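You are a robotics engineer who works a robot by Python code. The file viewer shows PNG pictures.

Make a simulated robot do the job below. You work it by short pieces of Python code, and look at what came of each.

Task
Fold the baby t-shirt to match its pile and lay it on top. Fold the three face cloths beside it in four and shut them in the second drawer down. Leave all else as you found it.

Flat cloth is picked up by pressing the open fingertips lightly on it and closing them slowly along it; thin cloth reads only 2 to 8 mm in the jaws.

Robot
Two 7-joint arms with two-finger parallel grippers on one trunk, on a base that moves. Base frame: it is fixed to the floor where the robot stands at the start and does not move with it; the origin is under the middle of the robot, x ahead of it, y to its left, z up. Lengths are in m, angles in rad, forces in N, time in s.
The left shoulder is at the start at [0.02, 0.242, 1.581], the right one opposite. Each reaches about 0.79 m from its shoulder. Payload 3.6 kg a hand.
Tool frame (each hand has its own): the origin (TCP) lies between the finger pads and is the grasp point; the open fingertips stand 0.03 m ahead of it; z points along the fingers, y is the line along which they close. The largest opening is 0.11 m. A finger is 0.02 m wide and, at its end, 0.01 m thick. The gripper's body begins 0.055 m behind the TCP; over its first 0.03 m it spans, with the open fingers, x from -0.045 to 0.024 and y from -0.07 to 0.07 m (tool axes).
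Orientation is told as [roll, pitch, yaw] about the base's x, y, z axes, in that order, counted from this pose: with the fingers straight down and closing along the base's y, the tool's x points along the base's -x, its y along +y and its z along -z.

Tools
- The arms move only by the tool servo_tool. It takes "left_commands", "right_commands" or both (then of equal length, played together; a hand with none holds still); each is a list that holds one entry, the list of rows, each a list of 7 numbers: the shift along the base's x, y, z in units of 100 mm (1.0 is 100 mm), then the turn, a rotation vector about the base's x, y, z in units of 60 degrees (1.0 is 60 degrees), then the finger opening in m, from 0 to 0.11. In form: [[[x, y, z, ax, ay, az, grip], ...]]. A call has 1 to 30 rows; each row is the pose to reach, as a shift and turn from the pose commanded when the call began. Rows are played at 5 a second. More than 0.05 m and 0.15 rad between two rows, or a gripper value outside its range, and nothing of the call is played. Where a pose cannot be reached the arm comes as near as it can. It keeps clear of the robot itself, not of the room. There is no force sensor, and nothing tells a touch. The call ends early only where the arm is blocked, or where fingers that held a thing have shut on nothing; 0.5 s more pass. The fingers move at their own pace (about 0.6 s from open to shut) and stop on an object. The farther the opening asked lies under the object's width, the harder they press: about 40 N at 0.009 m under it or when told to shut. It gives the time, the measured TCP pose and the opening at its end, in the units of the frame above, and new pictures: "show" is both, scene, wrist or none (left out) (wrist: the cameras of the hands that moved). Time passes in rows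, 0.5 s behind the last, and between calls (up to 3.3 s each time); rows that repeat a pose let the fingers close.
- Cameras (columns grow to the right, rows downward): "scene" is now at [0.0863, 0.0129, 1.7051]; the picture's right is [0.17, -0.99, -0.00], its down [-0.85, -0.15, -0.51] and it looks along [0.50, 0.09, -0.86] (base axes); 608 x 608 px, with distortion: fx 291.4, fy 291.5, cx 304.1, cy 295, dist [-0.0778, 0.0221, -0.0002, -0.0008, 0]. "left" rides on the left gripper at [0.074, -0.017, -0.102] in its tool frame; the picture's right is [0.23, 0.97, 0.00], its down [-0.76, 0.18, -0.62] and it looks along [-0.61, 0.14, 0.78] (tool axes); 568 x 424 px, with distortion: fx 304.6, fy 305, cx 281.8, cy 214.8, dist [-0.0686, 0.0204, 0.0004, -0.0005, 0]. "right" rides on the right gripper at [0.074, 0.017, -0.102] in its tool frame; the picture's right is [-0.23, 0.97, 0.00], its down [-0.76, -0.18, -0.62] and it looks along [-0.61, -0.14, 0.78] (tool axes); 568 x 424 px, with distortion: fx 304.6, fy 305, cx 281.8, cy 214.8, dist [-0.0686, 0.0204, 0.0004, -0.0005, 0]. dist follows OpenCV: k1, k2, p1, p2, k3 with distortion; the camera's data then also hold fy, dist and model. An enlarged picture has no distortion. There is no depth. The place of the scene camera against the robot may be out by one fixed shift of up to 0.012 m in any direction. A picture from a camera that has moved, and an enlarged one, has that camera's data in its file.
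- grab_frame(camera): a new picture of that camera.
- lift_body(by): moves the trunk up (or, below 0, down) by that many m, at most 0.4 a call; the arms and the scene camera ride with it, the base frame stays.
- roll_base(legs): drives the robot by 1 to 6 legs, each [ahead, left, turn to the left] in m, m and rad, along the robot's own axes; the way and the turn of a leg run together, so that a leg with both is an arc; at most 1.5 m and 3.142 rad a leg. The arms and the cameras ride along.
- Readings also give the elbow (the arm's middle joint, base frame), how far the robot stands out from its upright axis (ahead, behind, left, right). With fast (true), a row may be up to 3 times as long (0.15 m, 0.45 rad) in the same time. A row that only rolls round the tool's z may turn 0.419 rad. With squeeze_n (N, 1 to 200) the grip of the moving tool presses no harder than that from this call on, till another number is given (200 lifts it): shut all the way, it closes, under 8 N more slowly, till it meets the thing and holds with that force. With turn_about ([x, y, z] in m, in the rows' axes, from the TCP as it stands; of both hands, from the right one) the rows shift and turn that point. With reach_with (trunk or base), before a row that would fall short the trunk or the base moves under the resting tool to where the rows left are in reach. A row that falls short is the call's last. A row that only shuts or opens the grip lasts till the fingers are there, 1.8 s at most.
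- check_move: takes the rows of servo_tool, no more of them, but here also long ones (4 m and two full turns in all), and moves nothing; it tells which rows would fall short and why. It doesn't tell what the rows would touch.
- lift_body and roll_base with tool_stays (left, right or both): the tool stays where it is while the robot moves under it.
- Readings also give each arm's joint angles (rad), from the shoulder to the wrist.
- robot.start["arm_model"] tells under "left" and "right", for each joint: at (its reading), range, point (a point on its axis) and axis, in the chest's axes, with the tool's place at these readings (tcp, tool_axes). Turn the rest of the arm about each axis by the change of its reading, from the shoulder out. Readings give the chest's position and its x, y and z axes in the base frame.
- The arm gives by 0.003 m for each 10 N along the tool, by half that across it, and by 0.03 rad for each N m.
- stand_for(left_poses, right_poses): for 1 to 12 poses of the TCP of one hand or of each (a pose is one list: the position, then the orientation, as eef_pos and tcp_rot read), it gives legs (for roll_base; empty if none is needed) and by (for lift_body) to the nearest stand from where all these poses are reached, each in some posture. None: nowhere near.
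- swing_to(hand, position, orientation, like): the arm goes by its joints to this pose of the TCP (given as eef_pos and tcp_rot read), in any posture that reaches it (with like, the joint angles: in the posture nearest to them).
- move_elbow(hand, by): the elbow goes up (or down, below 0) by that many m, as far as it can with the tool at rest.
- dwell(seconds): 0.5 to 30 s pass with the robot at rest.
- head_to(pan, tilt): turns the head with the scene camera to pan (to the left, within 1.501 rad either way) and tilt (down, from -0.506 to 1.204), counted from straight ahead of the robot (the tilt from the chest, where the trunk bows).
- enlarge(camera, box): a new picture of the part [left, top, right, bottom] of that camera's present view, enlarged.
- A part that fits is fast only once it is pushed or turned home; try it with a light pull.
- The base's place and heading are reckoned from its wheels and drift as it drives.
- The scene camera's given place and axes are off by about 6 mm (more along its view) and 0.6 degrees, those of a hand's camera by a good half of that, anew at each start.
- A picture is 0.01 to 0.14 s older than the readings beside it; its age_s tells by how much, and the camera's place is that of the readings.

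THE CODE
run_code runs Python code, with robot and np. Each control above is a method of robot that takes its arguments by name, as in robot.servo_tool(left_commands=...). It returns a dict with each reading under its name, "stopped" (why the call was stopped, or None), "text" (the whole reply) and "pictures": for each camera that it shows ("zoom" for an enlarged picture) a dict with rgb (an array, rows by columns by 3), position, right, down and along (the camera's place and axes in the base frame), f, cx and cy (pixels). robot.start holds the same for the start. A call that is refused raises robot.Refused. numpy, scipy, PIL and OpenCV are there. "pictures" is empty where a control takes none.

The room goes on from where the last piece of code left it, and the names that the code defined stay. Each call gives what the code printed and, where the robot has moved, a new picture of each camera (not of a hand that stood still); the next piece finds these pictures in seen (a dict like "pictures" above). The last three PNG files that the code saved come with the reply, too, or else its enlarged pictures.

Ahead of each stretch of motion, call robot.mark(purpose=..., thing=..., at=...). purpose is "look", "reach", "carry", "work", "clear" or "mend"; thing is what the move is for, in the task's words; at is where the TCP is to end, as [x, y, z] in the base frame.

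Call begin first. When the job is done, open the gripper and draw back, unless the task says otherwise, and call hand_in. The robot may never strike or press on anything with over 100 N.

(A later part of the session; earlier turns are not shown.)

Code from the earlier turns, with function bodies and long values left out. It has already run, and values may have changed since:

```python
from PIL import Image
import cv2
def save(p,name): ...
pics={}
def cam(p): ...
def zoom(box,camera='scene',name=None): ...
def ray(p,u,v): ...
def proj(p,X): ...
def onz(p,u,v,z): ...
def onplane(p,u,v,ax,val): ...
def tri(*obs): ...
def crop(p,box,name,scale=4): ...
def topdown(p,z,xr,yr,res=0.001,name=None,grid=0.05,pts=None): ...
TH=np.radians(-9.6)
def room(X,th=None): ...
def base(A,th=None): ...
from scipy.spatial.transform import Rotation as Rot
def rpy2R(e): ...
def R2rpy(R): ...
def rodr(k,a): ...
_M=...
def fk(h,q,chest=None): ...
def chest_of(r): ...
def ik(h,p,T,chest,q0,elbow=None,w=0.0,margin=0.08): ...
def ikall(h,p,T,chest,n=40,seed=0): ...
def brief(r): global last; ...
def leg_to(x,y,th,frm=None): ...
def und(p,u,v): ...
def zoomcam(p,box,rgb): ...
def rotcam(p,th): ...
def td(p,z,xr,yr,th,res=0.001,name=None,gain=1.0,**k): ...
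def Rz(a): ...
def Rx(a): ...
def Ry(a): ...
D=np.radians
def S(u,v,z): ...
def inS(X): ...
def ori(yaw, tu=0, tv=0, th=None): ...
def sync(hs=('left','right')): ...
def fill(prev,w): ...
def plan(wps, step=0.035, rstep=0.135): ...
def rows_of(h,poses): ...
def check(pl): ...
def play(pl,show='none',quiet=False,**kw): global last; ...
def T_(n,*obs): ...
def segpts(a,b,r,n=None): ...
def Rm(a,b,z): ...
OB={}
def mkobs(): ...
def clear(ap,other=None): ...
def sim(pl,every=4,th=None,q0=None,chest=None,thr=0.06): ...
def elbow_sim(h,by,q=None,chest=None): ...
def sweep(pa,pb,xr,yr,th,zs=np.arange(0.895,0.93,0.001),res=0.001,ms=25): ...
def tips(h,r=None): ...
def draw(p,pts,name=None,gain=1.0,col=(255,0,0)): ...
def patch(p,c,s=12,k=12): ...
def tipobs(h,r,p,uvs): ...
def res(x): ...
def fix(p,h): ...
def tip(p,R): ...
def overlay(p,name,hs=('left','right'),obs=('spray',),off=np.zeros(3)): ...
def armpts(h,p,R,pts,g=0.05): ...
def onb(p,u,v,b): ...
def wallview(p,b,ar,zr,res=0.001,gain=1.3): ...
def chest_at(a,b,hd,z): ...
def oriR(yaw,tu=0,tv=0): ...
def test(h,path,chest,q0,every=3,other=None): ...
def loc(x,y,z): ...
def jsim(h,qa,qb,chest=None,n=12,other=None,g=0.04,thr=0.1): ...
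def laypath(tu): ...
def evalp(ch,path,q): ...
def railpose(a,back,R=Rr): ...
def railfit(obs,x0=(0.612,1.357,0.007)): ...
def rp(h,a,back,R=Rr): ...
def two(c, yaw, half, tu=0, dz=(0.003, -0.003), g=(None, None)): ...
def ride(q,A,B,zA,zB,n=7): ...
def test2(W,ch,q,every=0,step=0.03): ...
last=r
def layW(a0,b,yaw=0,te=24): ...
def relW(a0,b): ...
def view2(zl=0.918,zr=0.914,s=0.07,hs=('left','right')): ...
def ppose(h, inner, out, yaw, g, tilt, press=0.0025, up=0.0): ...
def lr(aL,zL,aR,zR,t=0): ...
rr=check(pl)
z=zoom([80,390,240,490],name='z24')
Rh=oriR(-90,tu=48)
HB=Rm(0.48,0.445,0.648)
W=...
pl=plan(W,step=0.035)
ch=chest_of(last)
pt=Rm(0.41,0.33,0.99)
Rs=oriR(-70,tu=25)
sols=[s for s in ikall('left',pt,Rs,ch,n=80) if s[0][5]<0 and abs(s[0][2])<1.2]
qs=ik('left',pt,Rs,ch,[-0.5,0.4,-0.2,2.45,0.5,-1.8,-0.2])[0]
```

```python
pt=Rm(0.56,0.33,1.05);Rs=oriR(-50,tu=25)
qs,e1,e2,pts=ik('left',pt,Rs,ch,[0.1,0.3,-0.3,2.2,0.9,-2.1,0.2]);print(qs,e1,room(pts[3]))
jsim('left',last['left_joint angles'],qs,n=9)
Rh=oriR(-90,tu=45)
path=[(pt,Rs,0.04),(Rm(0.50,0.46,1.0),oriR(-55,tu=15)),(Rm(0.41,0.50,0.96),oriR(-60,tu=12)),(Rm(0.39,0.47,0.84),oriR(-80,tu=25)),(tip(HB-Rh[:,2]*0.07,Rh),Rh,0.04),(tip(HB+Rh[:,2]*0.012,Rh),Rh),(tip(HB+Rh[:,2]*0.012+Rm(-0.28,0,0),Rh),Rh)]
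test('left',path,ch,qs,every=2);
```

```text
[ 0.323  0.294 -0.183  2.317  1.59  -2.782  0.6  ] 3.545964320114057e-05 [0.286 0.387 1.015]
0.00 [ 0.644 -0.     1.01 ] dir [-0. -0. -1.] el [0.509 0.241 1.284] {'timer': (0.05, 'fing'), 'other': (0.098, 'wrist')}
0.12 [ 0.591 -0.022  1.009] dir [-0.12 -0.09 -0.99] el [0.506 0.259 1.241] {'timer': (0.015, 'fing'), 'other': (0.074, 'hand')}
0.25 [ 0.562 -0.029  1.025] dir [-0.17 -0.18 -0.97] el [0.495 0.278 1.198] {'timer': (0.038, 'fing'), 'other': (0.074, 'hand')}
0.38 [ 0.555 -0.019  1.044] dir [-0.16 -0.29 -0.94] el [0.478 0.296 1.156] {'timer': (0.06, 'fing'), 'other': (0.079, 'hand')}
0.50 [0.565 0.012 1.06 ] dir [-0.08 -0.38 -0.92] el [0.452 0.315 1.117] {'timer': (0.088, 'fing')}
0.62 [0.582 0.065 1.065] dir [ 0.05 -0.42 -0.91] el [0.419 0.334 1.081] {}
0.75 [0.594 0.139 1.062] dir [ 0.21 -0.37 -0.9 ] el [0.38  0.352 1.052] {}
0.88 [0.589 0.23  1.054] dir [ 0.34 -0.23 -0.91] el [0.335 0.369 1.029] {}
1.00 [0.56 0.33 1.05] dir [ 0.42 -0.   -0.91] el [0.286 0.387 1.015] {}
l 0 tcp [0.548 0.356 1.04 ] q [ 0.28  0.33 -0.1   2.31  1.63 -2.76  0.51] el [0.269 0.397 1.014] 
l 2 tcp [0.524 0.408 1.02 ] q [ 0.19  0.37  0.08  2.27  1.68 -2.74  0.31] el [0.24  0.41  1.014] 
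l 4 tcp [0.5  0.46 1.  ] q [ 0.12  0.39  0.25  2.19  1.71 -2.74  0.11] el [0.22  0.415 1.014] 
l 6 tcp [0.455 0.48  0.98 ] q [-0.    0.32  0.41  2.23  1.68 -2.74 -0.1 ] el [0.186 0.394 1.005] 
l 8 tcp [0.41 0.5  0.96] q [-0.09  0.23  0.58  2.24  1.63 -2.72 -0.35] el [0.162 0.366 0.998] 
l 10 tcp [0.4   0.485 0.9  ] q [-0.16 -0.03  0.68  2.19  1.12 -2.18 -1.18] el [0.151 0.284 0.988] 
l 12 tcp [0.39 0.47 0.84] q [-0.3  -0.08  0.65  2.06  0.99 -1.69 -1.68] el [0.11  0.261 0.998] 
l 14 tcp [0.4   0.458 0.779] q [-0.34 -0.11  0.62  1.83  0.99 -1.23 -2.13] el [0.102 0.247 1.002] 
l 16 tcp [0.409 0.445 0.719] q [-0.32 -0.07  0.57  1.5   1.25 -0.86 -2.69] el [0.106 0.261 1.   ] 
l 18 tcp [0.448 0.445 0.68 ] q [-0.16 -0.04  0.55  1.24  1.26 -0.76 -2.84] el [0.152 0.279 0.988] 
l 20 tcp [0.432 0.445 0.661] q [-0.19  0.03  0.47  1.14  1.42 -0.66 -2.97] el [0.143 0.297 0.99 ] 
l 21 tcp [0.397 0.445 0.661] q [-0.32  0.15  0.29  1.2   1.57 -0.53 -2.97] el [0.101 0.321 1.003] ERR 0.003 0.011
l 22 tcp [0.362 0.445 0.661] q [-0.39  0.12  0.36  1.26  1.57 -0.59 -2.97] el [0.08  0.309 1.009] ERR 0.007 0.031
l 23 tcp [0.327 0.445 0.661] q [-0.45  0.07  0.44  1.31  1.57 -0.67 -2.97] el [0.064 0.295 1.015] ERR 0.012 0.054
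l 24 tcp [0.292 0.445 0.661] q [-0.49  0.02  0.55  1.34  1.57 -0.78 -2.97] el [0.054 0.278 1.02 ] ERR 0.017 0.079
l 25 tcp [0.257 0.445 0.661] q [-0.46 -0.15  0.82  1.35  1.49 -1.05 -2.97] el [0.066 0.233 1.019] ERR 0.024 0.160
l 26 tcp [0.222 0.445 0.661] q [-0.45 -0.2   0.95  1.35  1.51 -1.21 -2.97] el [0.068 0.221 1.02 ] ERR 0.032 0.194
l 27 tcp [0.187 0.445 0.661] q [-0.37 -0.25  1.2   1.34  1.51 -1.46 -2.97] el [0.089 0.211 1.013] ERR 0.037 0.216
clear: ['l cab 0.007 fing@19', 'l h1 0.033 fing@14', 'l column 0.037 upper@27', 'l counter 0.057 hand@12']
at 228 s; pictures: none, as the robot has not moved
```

```python
import inspect
for h in ['left','right']:
    print(h,[ (np.round(j['range'],2).tolist()) for j in robot.start['arm_model'][h]['joints']] if 'joints' in robot.start['arm_model'][h] else robot.start['arm_model'][h].keys())
print(last['text'])
r=robot.grab_frame(camera='scene'); save(r['pictures']['scene']['rgb'],'sc.png') if False else Image.fromarray(r['pictures']['scene']['rgb']).save('sc.png')
```

```text
left dict_keys(['at', 'range', 'point', 'axis', 'slides', 'tcp', 'tool_axes'])
right dict_keys(['at', 'range', 'point', 'axis', 'slides', 'tcp', 'tool_axes'])
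time_s: 227.9
left_eef_pos: [0.636, -0.1078, 1.0089]
left_tcp_rot: [-0.002, 0.002, -0.306]
left_gripper_width: 0.0394
left_joint angles: [1.621, -0.23, -1.909, 1.131, 2.142, -1.499, 1.459]
left_elbow: [0.542, 0.153, 1.283]
right_eef_pos: [0.5575, -0.2984, 1.0801]
right_tcp_rot: [0.004, 0.003, -0.684]
right_gripper_width: 0.0442
right_joint angles: [2.056, 1.216, -2.15, 2.241, -2.042, 1.593, -1.934]
right_elbow: [0.38, -0.5191, 1.337]
left joints allow a turn about the tool's z of: [4.538, -1.745]
trunk travel left (down, up): [-0.412, 0.351]
robot x, y, heading: [0.2041, 0.0018, 0.011]
stands out: [0.48, 0.28, 0.31, 0.6]
chest position: [0.2272, 0.0048, 1.2989]
chest axes: [[0.9977, 0.014, -0.0662], [-0.014, 0.9999, 0.0002], [0.0662, 0.0007, 0.9978]]
head pan, tilt: [0.002, 0.848]
at 228 s; pictures: sc.png
```

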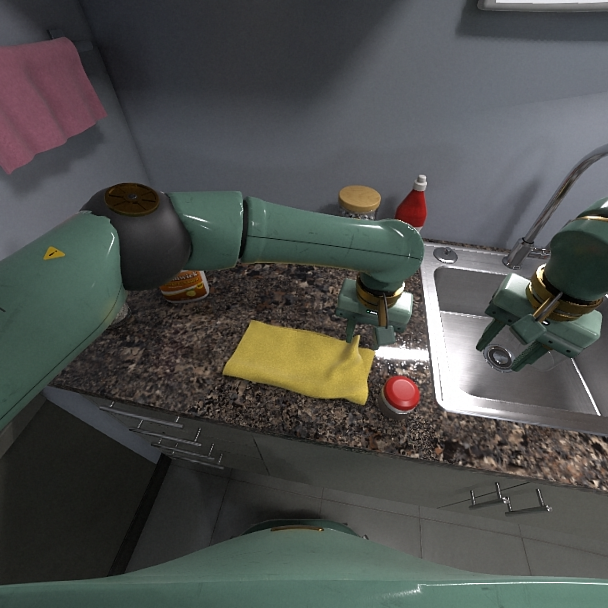

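```python
def setcol(a,b,hd,z):
    c,C=chest_at(a,b,hd,z)
    OB['column']=np.vstack([segpts(Rm(a,b,0.3),Rm(a,b,z-0.45),0.125),segpts(Rm(a,b,z-0.45),c-C[:,2]*0.1,0.125)])
def lin(path,step=0.035,rstep=0.135):
    out=[]
    for (p0,R0_,g0),(p1,R1_,g1) in zip(path[:-1],path[1:]):
        rv=Rot.from_matrix(R1_@R0_.T).as_rotvec();n=max(1,int(np.ceil(np.linalg.norm(p1-p0)/step)),int(np.ceil(np.linalg.norm(rv)/rstep)))
        for i in range(1,n+1):
            t=i/n;out.append((p0+(p1-p0)*t,Rot.from_rotvec(rv*t).as_matrix()@R0_,g0+(g1-g0)*t))
    return out
def evalq(h,path,ch,q,keys=None,cl=True):
    q=np.array(q);m=_M[h];emax=0;marg=(9,0);worst={}
    for i,(p,R,g) in enumerate(lin(path)):
        q,e1,e2,pts=ik(h,p,R,ch,q,margin=0.03);emax=max(emax,e1,e2*0.3)
        mm=np.minimum(q-m['rng'][:,0],m['rng'][:,1]-q)
        if mm.min()<marg[0]: marg=(round(float(mm.min()),2),int(mm.argmin())+1)
        if cl and i%2==0:
            ap=armpts(h,p,R,pts,g)
            for o,(d,k) in clear({k:v for k,v in ap.items() if k!='fing'}).items():
                if o=='column' and k=='upper': continue
                if o not in worst or d<worst[o][0]: worst[o]=(round(float(d),3),k,i)
    return q,round(emax,4),marg,{o:v for o,v in worst.items() if v[0]<0.035}
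OBfull=dict(OB)
for k in ['jar','salt','soap','shelf']: OB.pop(k,None)
OB['cab']=OBfull['cab'][::2]
qL=np.array(last['left_joint angles'])
import time
t0=time.time()
for st in [(0.2,-0.08,10,1.22),(0.2,-0.05,30,1.22),(0.2,-0.1,30,1.22),(0.2,-0.05,45,1.22)]:
    ch=chest_at(*st);setcol(*st)
    pS=Rm(0.62,0.11,1.05)
    q,e1,e2,_=ik('left',pS,oriR(-5),ch,qL)
    print(st,'sh',room(fk('left',q,ch)[2][1]),np.round(q,2),round(e1,4))
    for yaw in (-90,90):
        Rh=oriR(yaw,tu=45);ph=HB-Rh[:,2]*0.018
        path=[(pS,oriR(-5),0.04),(Rm(0.45,0.3,1.03),oriR(yaw*0.5,tu=10),0.04),(Rm(0.38,0.42,0.9),oriR(yaw,tu=30),0.04),(ph-Rh[:,2]*0.07,Rh,0.04),(ph,Rh,0.04),(ph+Rm(-0.28,0,0),Rh,0.01)]
        q2,e,mg,w=evalq('left',path,ch,q);print('   open',yaw,np.round(q2,2),e,mg,w)
    path=[(pS,oriR(-5),0.04),(Rm(0.62,0.11,0.945),oriR(-5),0.04),(Rm(0.6,0.13,1.1),oriR(-5),0.01),(Rm(0.40,0.33,1.08),oriR(0),0.01),(Rm(0.38,0.42,0.78),oriR(0),0.01),(Rm(0.38,0.55,0.64),oriR(0),0.01),(Rm(0.38,0.33,0.64),oriR(0),0.01)]
    q2,e,mg,w=evalq('left',path,ch,q);print('   carry',np.round(q2,2),e,mg,w)
print(time.time()-t0)
```

```text
(0.2, -0.08, 10, 1.22) sh [0.222 0.169 1.218] [ 2.02  0.53 -1.89  1.87  2.27 -1.61  1.49] 0.0
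   open -90 [ 2.48  2.54 -2.54  1.01  2.37 -1.25 -2.97] 0.191 (0.03, 2) {}
   open 90 [ 2.94  2.54 -2.54  0.06  2.61 -1.61 -0.47] 0.2165 (0.03, 1) {}
   carry [ 1.03  1.01 -2.21  1.66  0.82 -0.63  1.31] 0.0034 (0.03, 3) {}
(0.2, -0.05, 30, 1.22) sh [0.135 0.192 1.218] [ 1.91 -0.02 -1.76  1.43  2.33 -1.7   1.32] 0.0001
   open -90 [-0.5   0.94 -0.32  1.38 -0.34  0.41 -0.88] 0.0002 (0.14, 4) {}
   open 90 [-0.51  0.9  -0.25  1.38 -0.51  0.42  2.38] 0.0001 (0.03, 7) {}
   carry [ 1.06  0.65 -2.04  1.5   1.15 -0.89  0.98] 0.0001 (0.22, 4) {}
(0.2, -0.1, 30, 1.22) sh [0.135 0.142 1.218] [ 1.9   0.09 -1.77  1.46  2.32 -1.71  1.24] 0.0002
   open -90 [ 0.04  1.17 -1.16  1.21  0.51  0.62 -1.45] 0.0001 (0.25, 4) {}
   open 90 [-0.14  1.13 -0.85  1.21  0.25  0.56  1.88] 0.0001 (0.28, 4) {}
   carry [ 0.84  0.12 -1.75  0.06  2.08 -0.98 -0.35] 0.0877 (0.03, 4) {'cab': (0.029, 'wrist', 38), 'h1': (-0.007, 'wrist', 38)}
(0.2, -0.05, 45, 1.22) sh [0.075 0.167 1.218] [ 1.76 -0.32 -1.57  1.16  2.24 -1.89  1.21] 0.0113
   open -90 [-0.15  0.75 -0.29  1.34  2.   -0.65 -2.97] 0.0002 (0.03, 7) {}
   open 90 [ 0.63  1.07 -1.71  1.34  0.68  0.41  1.61] 0.0002 (0.15, 2) {}
   carry [ 0.86 -0.17 -1.37  0.06  1.4  -1.03 -0.18] 0.0672 (0.03, 2) {'h1': (-0.006, 'wrist', 38)}
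4.021758556365967
at 228 s; pictures: none, as the robot has not moved
```

```python
def showq(h,path,ch,q,every=2):
    q=np.array(q)
    for i,(p,R,g) in enumerate(lin(path)):
        qn,e1,e2,pts=ik(h,p,R,ch,q,margin=0.03);d=np.abs(qn-q).max();q=qn
        if i%every==0 or e1>0.002: print(i,room(p),np.round(q,2),'dq %.2f'%d,'el',room(pts[3]),'E %.3f'%e1 if e1>0.002 else '')
    return q
st=(0.2,-0.05,30,1.22);ch=chest_at(*st);setcol(*st)
pS=Rm(0.62,0.11,1.05);q,e1,e2,_=ik('left',pS,oriR(-5),ch,qL)
Rh=oriR(-90,tu=45);ph=HB-Rh[:,2]*0.018
path=[(pS,oriR(-5),0.04),(Rm(0.45,0.3,1.03),oriR(-45,tu=10),0.04),(Rm(0.38,0.42,0.9),oriR(-90,tu=30),0.04),(ph-Rh[:,2]*0.07,Rh,0.04),(ph,Rh,0.04),(ph+Rm(-0.28,0,0),Rh,0.01)]
q2=showq('left',path,ch,q)
print('back')
pe=ph+Rm(-0.28,0,0)
path=[(pe,Rh,0.04),(pe-Rh[:,2]*0.05,Rh,0.04),(Rm(0.30,0.42,0.88),oriR(-70,tu=20),0.04),(Rm(0.45,0.3,1.03),oriR(-35,tu=5),0.04),(pS,oriR(-5),0.04),(Rm(0.62,0.11,0.945),oriR(-5),0.04)]
q3=showq('left',path,ch,q2)
```

```text
0 [0.599 0.134 1.048] [ 1.91  0.09 -1.75  1.58  2.27 -1.68  1.27] dq 0.15 el [0.402 0.345 1.277] 
2 [0.556 0.181 1.042] [ 1.89  0.31 -1.74  1.85  2.16 -1.67  1.15] dq 0.13 el [0.363 0.401 1.272] 
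4 [0.514 0.229 1.038] [ 1.86  0.54 -1.72  2.06  2.07 -1.68  0.98] dq 0.12 el [0.31  0.448 1.259] 
6 [0.471 0.276 1.032] [ 1.81  0.78 -1.69  2.23  2.   -1.68  0.74] dq 0.13 el [0.244 0.485 1.242] 
8 [0.44  0.317 1.011] [ 1.7   1.   -1.66  2.33  1.83 -1.64  0.43] dq 0.16 el [0.179 0.502 1.216] 
10 [0.42  0.351 0.974] [ 1.54  1.18 -1.65  2.38  1.55 -1.47  0.05] dq 0.20 el [0.121 0.504 1.192] 
12 [0.4   0.386 0.937] [ 1.39  1.34 -1.67  2.35  1.28 -1.17 -0.38] dq 0.22 el [0.067 0.496 1.185] 
14 [0.38 0.42 0.9 ] [ 1.28  1.46 -1.73  2.25  1.09 -0.81 -0.83] dq 0.23 el [0.031 0.486 1.188] 
16 [0.393 0.428 0.837] [ 1.13  1.34 -1.76  2.06  0.7  -0.54 -0.7 ] dq 0.20 el [0.056 0.489 1.16 ] 
18 [0.405 0.437 0.773] [ 0.87  1.21 -1.63  1.83  0.27 -0.34 -0.47] dq 0.22 el [0.075 0.482 1.115] 
20 [0.418 0.445 0.71 ] [ 0.55  1.03 -1.31  1.52 -0.12 -0.14 -0.35] dq 0.18 el [0.08  0.451 1.051] 
22 [0.467 0.445 0.661] [ 0.62  0.79 -1.35  1.18 -0.15 -0.02 -0.4 ] dq 0.18 el [0.138 0.425 1.009] 
24 [0.397 0.445 0.661] [ 0.35  0.9  -1.1   1.33 -0.23  0.01 -0.46] dq 0.14 el [0.073 0.42  1.013] 
26 [0.327 0.445 0.661] [ 0.04  0.96 -0.81  1.4  -0.3   0.1  -0.57] dq 0.16 el [0.016 0.404 1.02 ] 
28 [0.257 0.445 0.661] [-0.26  0.96 -0.53  1.42 -0.33  0.24 -0.71] dq 0.14 el [-0.031  0.382  1.032] 
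30 [0.187 0.445 0.661] [-0.5   0.94 -0.32  1.38 -0.34  0.41 -0.88] dq 0.11 el [-0.065  0.36   1.045] 
back
0 [0.17  0.445 0.678] [-0.62  0.97 -0.23  1.45 -0.31  0.42 -0.9 ] dq 0.12 el [-0.08   0.359  1.064] 
2 [0.173 0.441 0.722] [-0.84  1.1  -0.08  1.7  -0.19  0.22 -0.77] dq 0.22 el [-0.091  0.381  1.112] 
4 [0.215 0.434 0.775] [-1.07  1.36  0.11  2.    0.06 -0.15 -0.49] dq 0.17 el [-0.06   0.432  1.167] 
6 [0.258 0.427 0.828] [-1.11  1.35  0.39  2.21  0.9  -0.59 -0.89] dq 0.22 el [-0.058  0.434  1.173] 
8 [0.3  0.42 0.88] [-1.07  1.5   0.56  2.31  1.21 -0.94 -0.63] dq 0.16 el [-0.018  0.464  1.192] 
10 [0.343 0.386 0.923] [-1.01  1.77  0.62  2.41  1.33 -1.11 -0.1 ] dq 0.25 el [0.054 0.494 1.229] 
12 [0.386 0.351 0.966] [-0.95  2.06  0.73  2.4   1.58 -1.19  0.27] dq 0.17 el [0.135 0.5   1.276] 
14 [0.429 0.317 1.009] [-0.87  2.31  0.83  2.31  1.89 -1.21  0.48] dq 0.16 el [0.203 0.479 1.323] 
16 [0.471 0.276 1.032] [-0.87  2.54  0.93  2.17  2.09 -1.22  0.65] dq 0.11 el [0.261 0.447 1.349] 
18 [0.514 0.229 1.038] [-1.12  2.54  1.26  2.1   2.12 -1.49  0.94] dq 0.05 el [0.284 0.457 1.295] E 0.025
19 [0.535 0.205 1.04 ] [-1.12  2.54  1.28  2.09  2.12 -1.46  0.99] dq 0.05 el [0.284 0.456 1.296] E 0.049
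20 [0.556 0.181 1.042] [-1.12  2.54  1.3   2.09  2.12 -1.43  1.04] dq 0.05 el [0.284 0.456 1.296] E 0.073
21 [0.578 0.158 1.045] [-1.12  2.54  1.31  2.09  2.12 -1.4   1.09] dq 0.05 el [0.284 0.456 1.296] E 0.097
22 [0.599 0.134 1.048] [-1.12  2.54  1.32  2.08  2.12 -1.36  1.14] dq 0.05 el [0.284 0.456 1.297] E 0.121
23 [0.62 0.11 1.05] [-1.12  2.54  1.33  2.08  2.12 -1.32  1.19] dq 0.05 el [0.284 0.456 1.297] E 0.145
24 [0.62  0.11  1.024] [-1.12  2.54  1.27  2.09  2.07 -1.26  1.18] dq 0.07 el [0.284 0.456 1.295] E 0.150
25 [0.62  0.11  0.998] [-1.12  2.54  1.21  2.1   2.01 -1.19  1.16] dq 0.07 el [0.284 0.457 1.294] E 0.156
26 [0.62  0.11  0.971] [-1.12  2.54  1.16  2.11  1.96 -1.13  1.14] dq 0.06 el [0.284 0.457 1.292] E 0.163
27 [0.62  0.11  0.945] [-1.12  2.54  1.1   2.12  1.91 -1.07  1.13] dq 0.06 el [0.284 0.458 1.291] E 0.171
at 228 s; pictures: none, as the robot has not moved
```

```python
robot.mark(purpose='reach',thing='second drawer handle',at=[float(x) for x in HB])
P_=Rm(0.2,-0.05,0);leg=leg_to(P_[0],P_[1],TH+D(30));print(leg)
r=robot.roll_base(legs=[leg]);last=r;sync();print(r['stopped'],r['robot x, y, heading'],room(r['left_eef_pos']),room(r['right_eef_pos']))
r=robot.lift_body(by=-0.08,tool_stays='both');brief(r);sync()
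print(room(r['left_eef_pos']),room(r['right_eef_pos']))
```

```text
[-0.030546984062606638, -0.08065372399399373, 0.34504716740684316]
None [0.1905, -0.0824, 0.361] [0.632 0.068 1.01 ] [ 0.658 -0.137  1.08 ]
t 231.3 stopped None
  left [0.6347, -0.0395, 1.0098] [-0.002, 0.002, 0.043] w 0.0394 q [1.841, -0.185, -1.829, 1.281, 2.281, -1.604, 1.578] el [0.4711, 0.1931, 1.2579]
  right [0.6255, -0.2465, 1.0803] [0.004, 0.002, -0.337] w 0.0442 q [2.3, 1.272, -2.058, 2.299, -1.962, 1.855, -2.053] el [0.5319, -0.5211, 1.2749]
    trunk travel left (down, up): [-0.332, 0.431]
    robot x, y, heading: [0.1905, -0.0822, 0.36]
    stands out: [0.49, 0.31, 0.3, 0.6]
    chest position: [0.2291, -0.0669, 1.2216]
    chest axes: [[0.9287, 0.3517, -0.1181], [-0.3541, 0.9352, 0.0002], [0.1105, 0.0416, 0.993]]
    head pan, tilt: [0.002, 0.848]
[0.632 0.067 1.01 ] [ 0.658 -0.139  1.08 ]
at 231 s; pictures: scene, right, left
```

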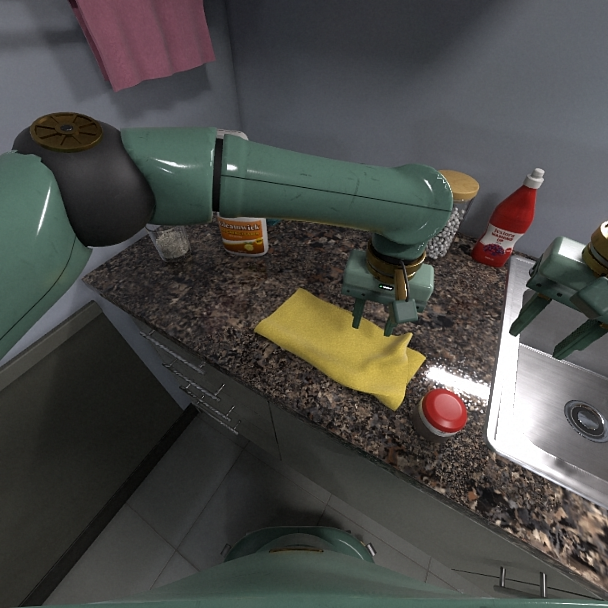

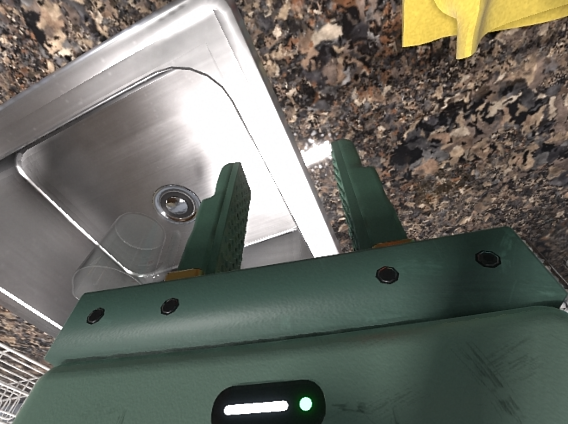

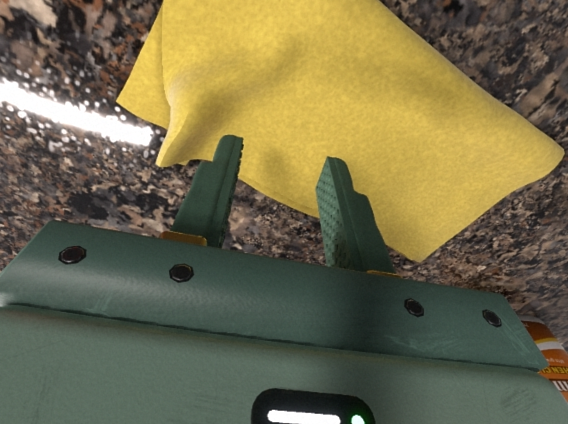

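```python
pics['y_l']=fix(seen['left'],'left');pics['y_s']=seen['scene']
def standnow():
    x,y,t=last['robot x, y, heading'];a,b,_=room([x,y,0]);return (float(a),float(b),float(np.degrees(t-TH)),last['chest position'][2])
print(standnow());setcol(*standnow())
z=zoom((110,300,290,480),name='dr1');im=z['rgb'].copy()
im=np.clip(im*1.8,0,255).astype(np.uint8)
for X in [Rm(0.48,0.345,0.648),Rm(0.48,0.545,0.648),Rm(0.48,0.345,0.795),Rm(0.48,0.545,0.795)]:
    u,v=proj(z,X)[0];cv2.circle(im,(int(u),int(v)),4,(255,0,0),1)
Image.fromarray(im).save('d.png')
Rh=oriR(-90,tu=45);ph=HB-Rh[:,2]*0.018
W=[{'left':(Rm(0.46,0.29,1.03),oriR(-35,tu=10),0.044)},{'left':(Rm(0.385,0.41,0.91),oriR(-80,tu=28))},{'left':(Rm(0.39,0.44,0.79),oriR(-90,tu=40))},{'left':(ph-Rh[:,2]*0.075,Rh)}]
pl=plan(W,step=0.045);sim(pl,every=3);check(pl)
pl2=plan(W+[{'left':(ph,Rh)},{'left':(ph+Rm(-0.30,0,0),Rh)}],step=0.045);check(pl2)
```

```text
(0.2015, -0.0493, 30.226480624709637, 1.2216)
l 0 tcp [0.608 0.099 1.013] q [ 1.86 -0.04 -1.82  1.49  2.21 -1.58  1.52] el [0.418 0.31  1.266] 
l 3 tcp [0.534 0.194 1.021] q [ 1.88  0.38 -1.8   1.96  2.04 -1.57  1.25] el [0.343 0.417 1.269] 
l 6 tcp [0.46 0.29 1.03] q [ 1.84  0.84 -1.75  2.25  1.95 -1.6   0.76] el [0.22  0.49  1.249] 
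l 9 tcp [0.428 0.341 0.979] q [ 1.63  1.11 -1.74  2.35  1.57 -1.45  0.26] el [0.139 0.504 1.205] 
l 12 tcp [0.396 0.393 0.927] q [ 1.44  1.35 -1.78  2.31  1.22 -1.06 -0.37] el [0.06  0.494 1.19 ] 
l 15 tcp [0.388 0.43  0.83 ] q [ 1.16  1.33 -1.85  2.04  0.6  -0.49 -0.56] el [0.056 0.489 1.161] 
l 18 tcp [0.414 0.445 0.714] q [ 0.57  1.03 -1.36  1.53 -0.21 -0.14 -0.24] el [0.079 0.453 1.056] 
clear: ['l cloths 0.044 upper@8', 'l cab 0.057 fing@18', 'l h1 0.038 fing@16']
check: every row is in reach
check: every row is in reach
at 231 s; pictures: scene, d.png
```

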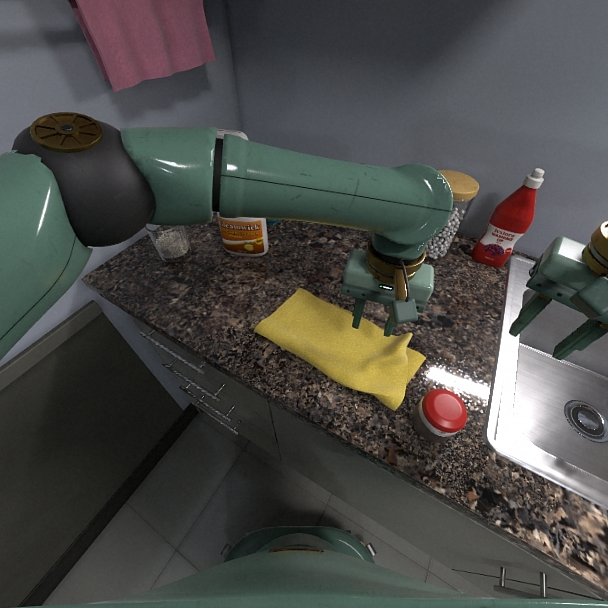

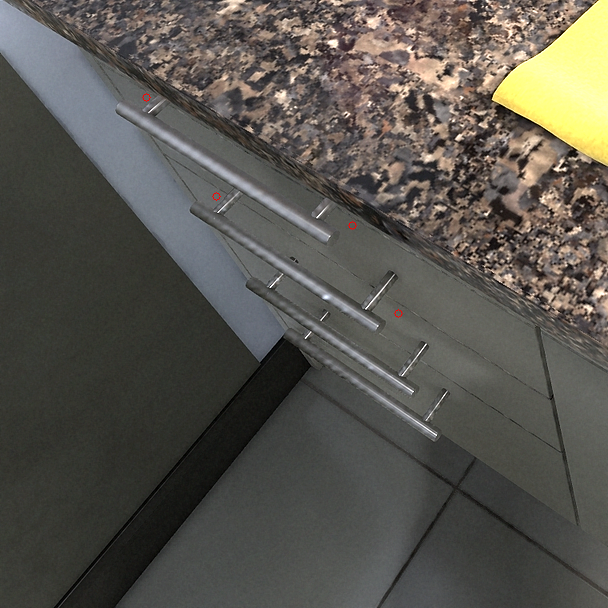

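```python
W=[{'left':(Rm(0.46,0.29,1.03),oriR(-35,tu=10),0.044)},{'left':(Rm(0.38,0.41,0.91),oriR(-80,tu=28))},{'left':(Rm(0.38,0.44,0.79),oriR(-90,tu=40))},{'left':(ph-Rh[:,2]*0.08,Rh)}]
pl=plan(W,step=0.045);r=play(pl)
```

```text
left t 235.6 at [0.41  0.445 0.717] err mm [-0.8  0.4 -0.4] rot [ 0.     0.    -0.009] w 0.0424 q [ 0.56  1.06 -1.35  1.56 -0.18 -0.14 -0.28] el [0.073 0.456 1.059]
at 236 s; pictures: scene, left
```

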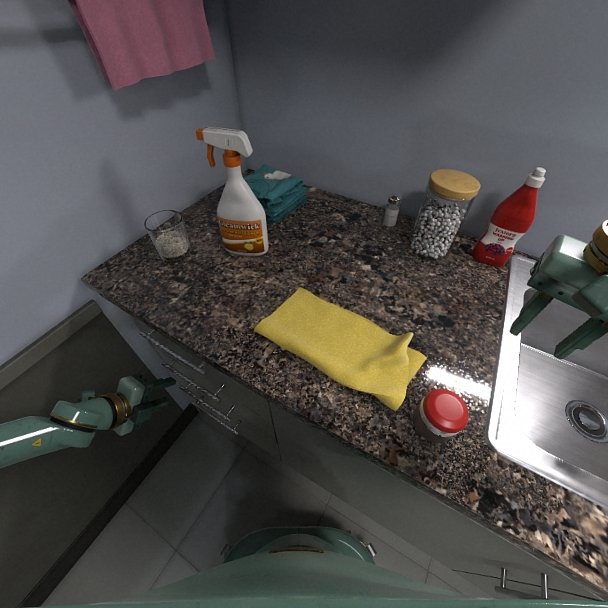

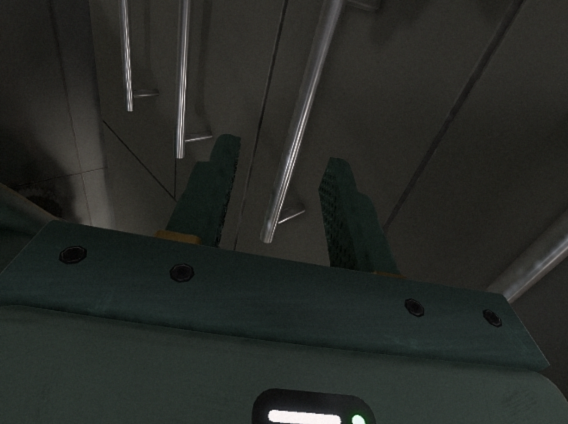

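```python
pics['y_s2']=seen['scene']
w=fix(seen['left'],'left');pics['h_l']=w
z=zoom((120,340,240,460),name='dr2');im=np.clip(z['rgb']*2.0,0,255).astype(np.uint8)
for X in tips('left'):
    u,v=proj(z,X)[0];cv2.circle(im,(int(u),int(v)),2,(255,0,0),1)
Image.fromarray(im).save('d.png')
T_('end2',(w,267,242),(pics['dr1'],381,325));T_('end3',(w,180,158),(pics['dr1'],414,393));T_('end4',(w,129,111),(pics['dr1'],438,438))
im=np.clip(w['rgb']*2.2,0,255).astype(np.uint8)
for b in np.arange(0.345,0.55,0.02):
    u,v=proj(w,Rm(0.48,b,0.648))[0];cv2.circle(im,(int(u),int(v)),2,(255,0,0),-1)
for X in tips('left'):
    u,v=proj(w,X)[0];cv2.circle(im,(int(u),int(v)),1,(255,255,0),-1)
Image.fromarray(cv2.resize(im,None,fx=1.6,fy=1.6)).save('w.png')
```

```text
end2 [0.518 0.262 0.668] room [0.467 0.345 0.668] S [0.403 0.418 0.668] [0.0053, 0.0053]
end3 [0.517 0.262 0.528] room [0.466 0.345 0.528] S [0.402 0.418 0.528] [0.0092, 0.0092]
end4 [0.517 0.261 0.404] room [0.466 0.344 0.404] S [0.402 0.417 0.404] [0.0107, 0.0107]
at 236 s; pictures: d.png, w.png
```

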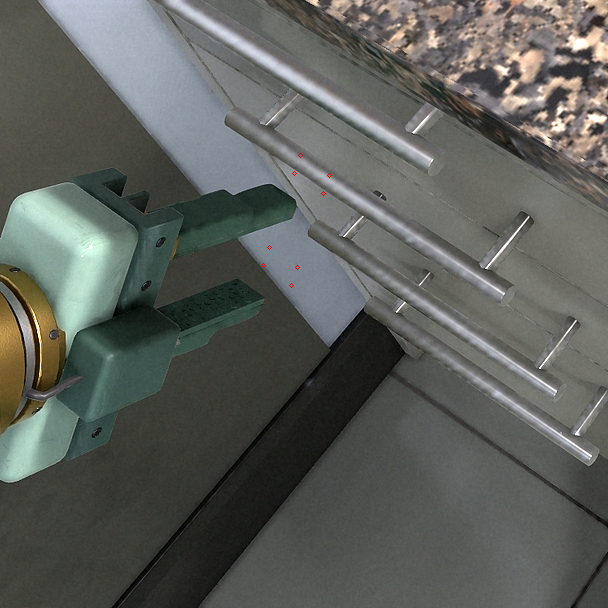

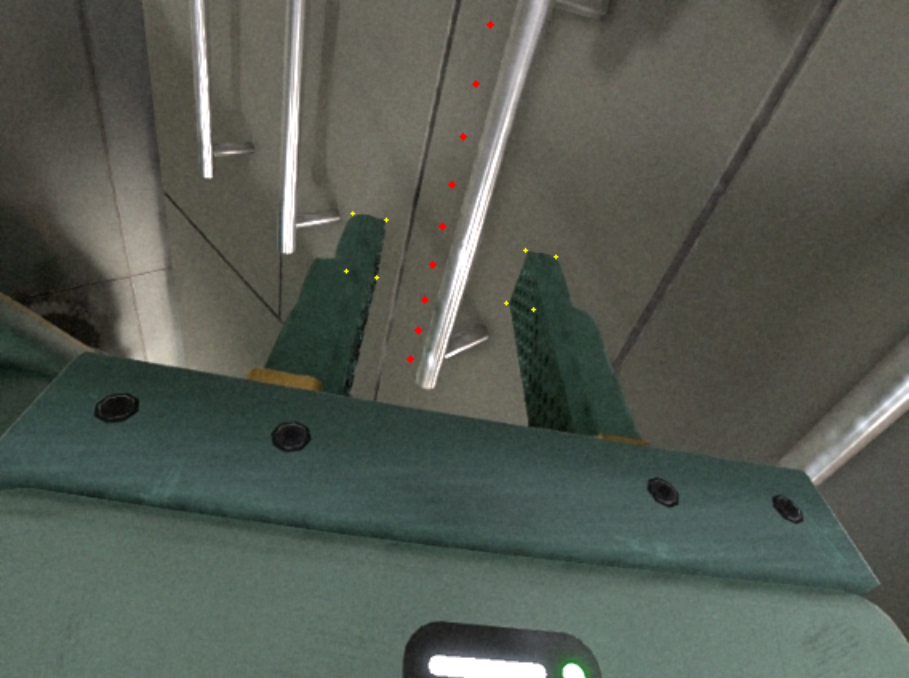

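```python
z=pics['dr2'];du,dv=29,-23
X2=T_('end2',(w,267,242),(z,510+du,293+dv));T_('end3',(w,180,158),(z,558+du,391+dv));T_('end4',(w,129,111),(z,594+du,458+dv))
# bar as a line along b: rays of both cameras in the a-z plane
def az(p,u,v):
    o,d=ray(rotcam(p,TH),u,v);return o[[0,2]],d[[0,2]]/np.linalg.norm(d[[0,2]])
def cross2(A,B):
    t=np.linalg.solve(np.c_[A[1],-B[1]],B[0]-A[0]);return np.round(A[0]+A[1]*t[0],4)
for uv in [(334,3),(304,120),(269,235)]:
    print(cross2(az(w,*uv),az(z,372+du,205+dv)),cross2(az(w,*uv),az(z,500+du,287+dv)))
# bar width gives the distance too
for u0,u1,v in [(324,344,3)]:
    A=az(w,u0,v);B=az(w,u1,v);ang=np.arccos(A[1]@B[1]);print('dist for d=12mm',0.012/ang,A[0]+(A[1]+B[1])/2*0.012/ang)
print(room(tips('left').mean(0)))
```

```text
end2 [0.529 0.253 0.664] room [0.48  0.337 0.664] S [0.417 0.413 0.664] [0.0002, 0.0002]
end3 [0.53  0.254 0.518] room [0.48  0.339 0.518] S [0.417 0.415 0.518] [0.0014, 0.0014]
end4 [0.531 0.254 0.388] room [0.481 0.339 0.388] S [0.418 0.414 0.388] [0.0016, 0.0016]
[0.479 0.665] [0.48  0.664]
[0.479 0.667] [0.479 0.667]
[0.48  0.664] [0.48  0.664]
dist for d=12mm 0.22840192366803655 [0.509 0.643]
[0.431 0.445 0.696]
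at 236 s; pictures: none, as the robot has not moved
```

```python
print('post root',room(onz(w,304,211,0.664)))
HB=Rm(0.48,0.439,0.664)
Rh=oriR(-90,tu=48);ph=HB-Rh[:,2]*0.018
robot.mark(purpose='reach',thing='second drawer handle',at=[float(x) for x in ph])
W=[{'left':(ph-Rh[:,2]*0.03,Rh,0.031)},{'left':(ph,Rh,0.031),'n':2},{'left':(ph,Rh,0.0),'n':3}]
pl=plan(W,step=0.03);sim(pl,every=0)
r=play(pl,squeeze_n=45)
```

```text
post root [0.522 0.355 0.664]
l 6 tcp [0.467 0.439 0.676] q [ 0.55  0.81 -1.25  1.26 -0.27 -0.03 -0.32] el [0.12  0.423 1.007] 
clear: ['l cab 0.010 fing@3', 'l h1 0.033 hand@3']
left t 238.1 at [0.466 0.44  0.675] err mm [-0.4  0.9 -0.8] rot [ 0.004 -0.004 -0.006] w 0.0117 q [ 0.54  0.8  -1.24  1.25 -0.28 -0.03 -0.34] el [0.119 0.422 1.006]
at 238 s; pictures: scene, left
```

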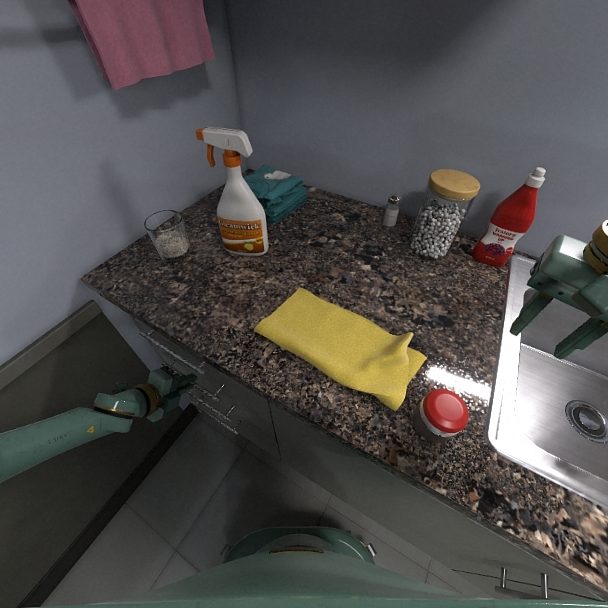

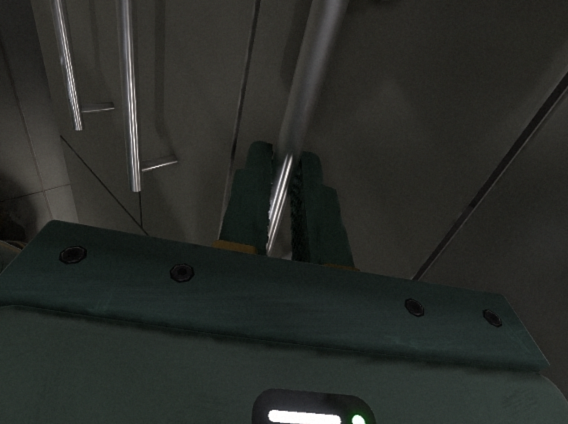

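```python
pe=ph+Rm(-0.25,0,0)
robot.mark(purpose='work',thing='second drawer',at=[float(x) for x in pe])
W=[{'left':(ph+Rm(-0.02,0,0),Rh,0.0),'n':2},{'left':(pe+Rm(0.02,0,0),Rh,0.0),'step':0.024},{'left':(pe,Rh,0.0),'n':2}]
pl=plan(W);r=play(pl)
```

```text
left t 241.5 at [0.218 0.44  0.675] err mm [ 1.4  1.2 -1.2] rot [ 0.008 -0.011 -0.006] w 0.0117 q [-0.49  0.9  -0.27  1.45 -0.46  0.38 -0.78] el [-0.068  0.352  1.037]
at 242 s; pictures: scene, left
```

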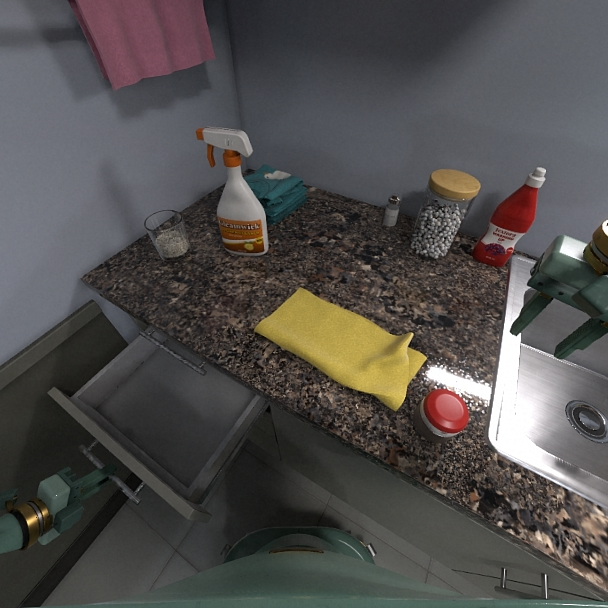

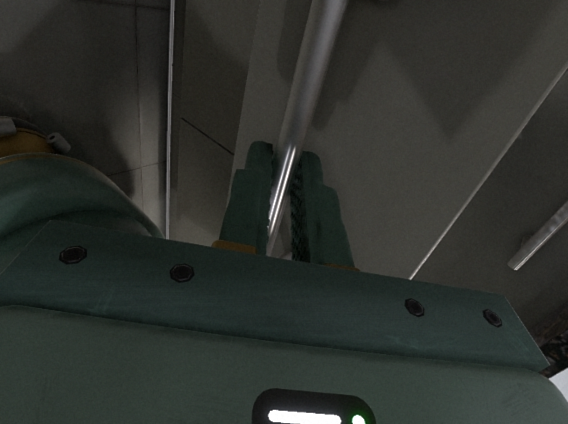

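```python
z=zoom((35,305,285,555),name='dr3');im=np.clip(z['rgb']*2.0,0,255).astype(np.uint8)
for X in tips('left'):
    u,v=proj(z,X)[0];cv2.circle(im,(int(u),int(v)),1,(255,0,0),-1)
Image.fromarray(cv2.resize(im,None,fx=1.6,fy=1.6,interpolation=cv2.INTER_CUBIC)).save('d.png')
```

```text
at 242 s; pictures: d.png
```

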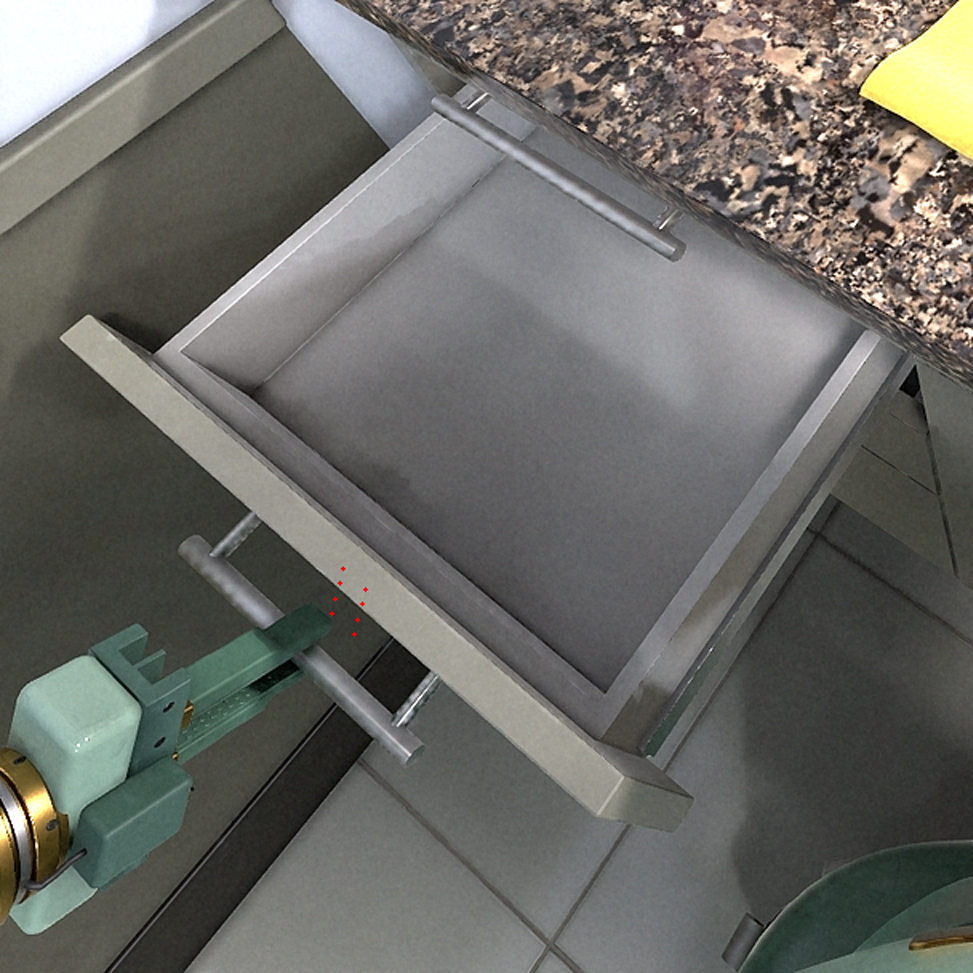

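```python
def P3(u,v): return (z,(u+33)/1.6,(v-35)/1.6)
def ona(p,u,v,a): return np.round(onplane(rotcam(p,TH),u,v,0,a),4)
print('bar ends',room(onz(*P3(190,547),0.664)),room(onz(*P3(413,753),0.664)))
print('posts',room(onz(*P3(258,516),0.664)),room(onz(*P3(433,678),0.664)))
for n,uv in [('pf L',(60,338)),('pr L',(88,315)),('pf R',(597,815)),('pr R',(626,775))]:
    print(n,[room(onz(*P3(*uv),zz)) for zz in (0.72,0.735)])
for n,uv in [('in FL',(182,352)),('in FR',(606,692)),('in L far',(445,118)),('in R far',(866,330))]:
    print(n,[room(onz(*P3(*uv),zz)) for zz in (0.68,0.70,0.715)])
for n,uv in [('floor FL',(250,393)),('floor far',(505,155))]:
    print(n,[room(onz(*P3(*uv),zz)) for zz in (0.58,0.60,0.62)])
print('panel bottom',[room(onz(*P3(693,798),zz)) for zz in (0.58,0.595,0.61)])
print('top bar',[room(onz(*P3(680,252),zz)) for zz in (0.795,0.81)],[room(onz(*P3(437,103),zz)) for zz in (0.795,0.81)])
```

```text
bar ends [0.234 0.542 0.664] [0.233 0.342 0.664]
posts [0.265 0.522 0.664] [0.262 0.361 0.664]
pf L [array([0.273, 0.684, 0.72 ]), array([0.274, 0.669, 0.735])]
pr L [array([0.29 , 0.684, 0.72 ]), array([0.291, 0.669, 0.735])]
pf R [array([0.27 , 0.221, 0.72 ]), array([0.271, 0.216, 0.735])]
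pr R [array([0.288, 0.22 , 0.72 ]), array([0.289, 0.216, 0.735])]
in FL [array([0.304, 0.646, 0.68 ]), array([0.305, 0.628, 0.7  ]), array([0.306, 0.614, 0.715])]
in FR [array([0.307, 0.267, 0.68 ]), array([0.307, 0.26 , 0.7  ]), array([0.308, 0.255, 0.715])]
in L far [array([0.52 , 0.648, 0.68 ]), array([0.515, 0.63 , 0.7  ]), array([0.511, 0.616, 0.715])]
in R far [array([0.545, 0.265, 0.68 ]), array([0.539, 0.258, 0.7  ]), array([0.535, 0.253, 0.715])]
floor FL [array([0.306, 0.664, 0.58 ]), array([0.307, 0.647, 0.6  ]), array([0.308, 0.631, 0.62 ])]
floor far [array([0.547, 0.662, 0.58 ]), array([0.542, 0.646, 0.6  ]), array([0.536, 0.63 , 0.62 ])]
panel bottom [array([0.29, 0.22, 0.58]), array([0.291, 0.216, 0.595]), array([0.291, 0.212, 0.61 ])]
top bar [array([0.493, 0.347, 0.795]), array([0.489, 0.339, 0.81 ])] [array([0.494, 0.557, 0.795]), array([0.49 , 0.543, 0.81 ])]
at 242 s; pictures: none, as the robot has not moved
```

```python
def setdrawer(d):
    af=0.521-d;o=[]
    for zz in (0.60,0.63,0.66,0.69,0.726): o.append(segpts(Rm(af+0.009,0.22,zz),Rm(af+0.009,0.665,zz),0.01))
    for bb in (0.252,0.633):
        for zz in (0.635,0.665,0.695): o.append(segpts(Rm(af+0.02,bb,zz),Rm(0.52,bb,zz),0.008))
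    o.append(segpts(Rm(af+0.027,0.25,0.695),Rm(af+0.027,0.633,0.695),0.008))
    OB['drawer']=np.vstack(o)
    OB['h2']=segpts(Rm(0.48-d,0.34,0.664),Rm(0.48-d,0.54,0.664),0.006)
OB['h1']=segpts(Rm(0.482,0.337,0.81),Rm(0.482,0.542,0.81),0.007)
OB['cab']=np.vstack([segpts(Rm(0.535,-0.3,zz),Rm(0.535,0.66,zz),0.02) for zz in (0.755,0.78,0.81,0.84,0.86)])
setdrawer(0.30)
td(pics['y_s2'],0.917,(0.48,0.76),(-0.08,0.32),TH,res=0.0005,name='a.png',grid=0.02)
td(pics['y_l'],0.917,(0.48,0.76),(-0.08,0.32),TH,res=0.0005,name='b.png',grid=0.02)
pe=ph+Rm(-0.30,0,0)
W=[{'left':(pe,Rh,0.0),'step':0.017},{'left':(pe,Rh,0.031),'n':2},{'left':(pe-Rh[:,2]*0.035,Rh,0.031)},{'left':(Rm(0.17,0.44,0.775),oriR(-85,tu=42),0.04)},{'left':(Rm(0.27,0.44,0.80),oriR(-75,tu=28))},{'left':(Rm(0.37,0.42,0.82),oriR(-60,tu=12))},{'left':(Rm(0.40,0.36,0.95),oriR(-40,tu=5))},{'left':(Rm(0.48,0.26,1.03),oriR(-20,tu=0))},{'left':(Rm(0.62,0.112,1.01),oriR(-5),0.05)}]
pl=plan(W,step=0.045);sim(pl,every=2);check(pl)
```

```text
l 0 tcp [0.2   0.439 0.676] q [-0.55  0.9  -0.23  1.45 -0.45  0.41 -0.8 ] el [-0.076  0.349  1.043] 
l 2 tcp [0.167 0.439 0.676] q [-0.63  0.88 -0.15  1.42 -0.45  0.5  -0.88] el [-0.088  0.339  1.05 ] 
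l 4 tcp [0.167 0.439 0.676] q [-0.63  0.88 -0.15  1.42 -0.45  0.5  -0.88] el [-0.088  0.339  1.05 ] 
l 6 tcp [0.155 0.44  0.737] q [-0.96  1.03  0.07  1.71 -0.33  0.34 -0.76] el [-0.113  0.359  1.116] 
l 8 tcp [0.203 0.44  0.783] q [-1.12  1.21  0.25  1.98  1.33 -0.14 -1.88] el [-0.094  0.4    1.156] 
l 10 tcp [0.27 0.44 0.8 ] q [-0.65  1.1   0.11  2.08  1.15 -0.8  -1.23] el [-0.074  0.394  1.096] 
l 12 tcp [0.337 0.427 0.813] q [-0.07  1.03 -0.28  2.08  1.22 -1.36 -0.69] el [-0.004  0.417  1.048] 
l 14 tcp [0.378 0.405 0.853] q [ 0.26  0.94 -0.46  2.11  1.43 -1.81 -0.23] el [0.056 0.429 1.027] 
l 16 tcp [0.393 0.375 0.917] q [ 0.53  0.93 -0.59  2.22  1.74 -2.15  0.31] el [0.098 0.451 1.044] 
l 18 tcp [0.42  0.335 0.97 ] q [ 0.9   0.86 -0.85  2.24  2.05 -2.36  0.87] el [0.166 0.469 1.073] 
l 20 tcp [0.46  0.285 1.01 ] q [ 1.23  0.69 -1.1   2.15  2.25 -2.41  1.29] el [0.247 0.465 1.113] 
l 22 tcp [0.508 0.23  1.026] q [ 1.38  0.46 -1.22  1.98  2.29 -2.38  1.52] el [0.317 0.432 1.136] 
l 24 tcp [0.564 0.171 1.018] q [ 1.4   0.21 -1.26  1.74  2.19 -2.35  1.61] el [0.373 0.376 1.135] 
l 26 tcp [0.62  0.112 1.01 ] q [ 1.39 -0.06 -1.26  1.41  2.07 -2.32  1.61] el [0.413 0.304 1.135] 
clear: ['l drawer -0.006 fing@0', 'l h2 -0.008 fing@1', 'l counter 0.046 hand@14']
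check: every row is in reach
at 242 s; pictures: scene, a.png, b.png
```

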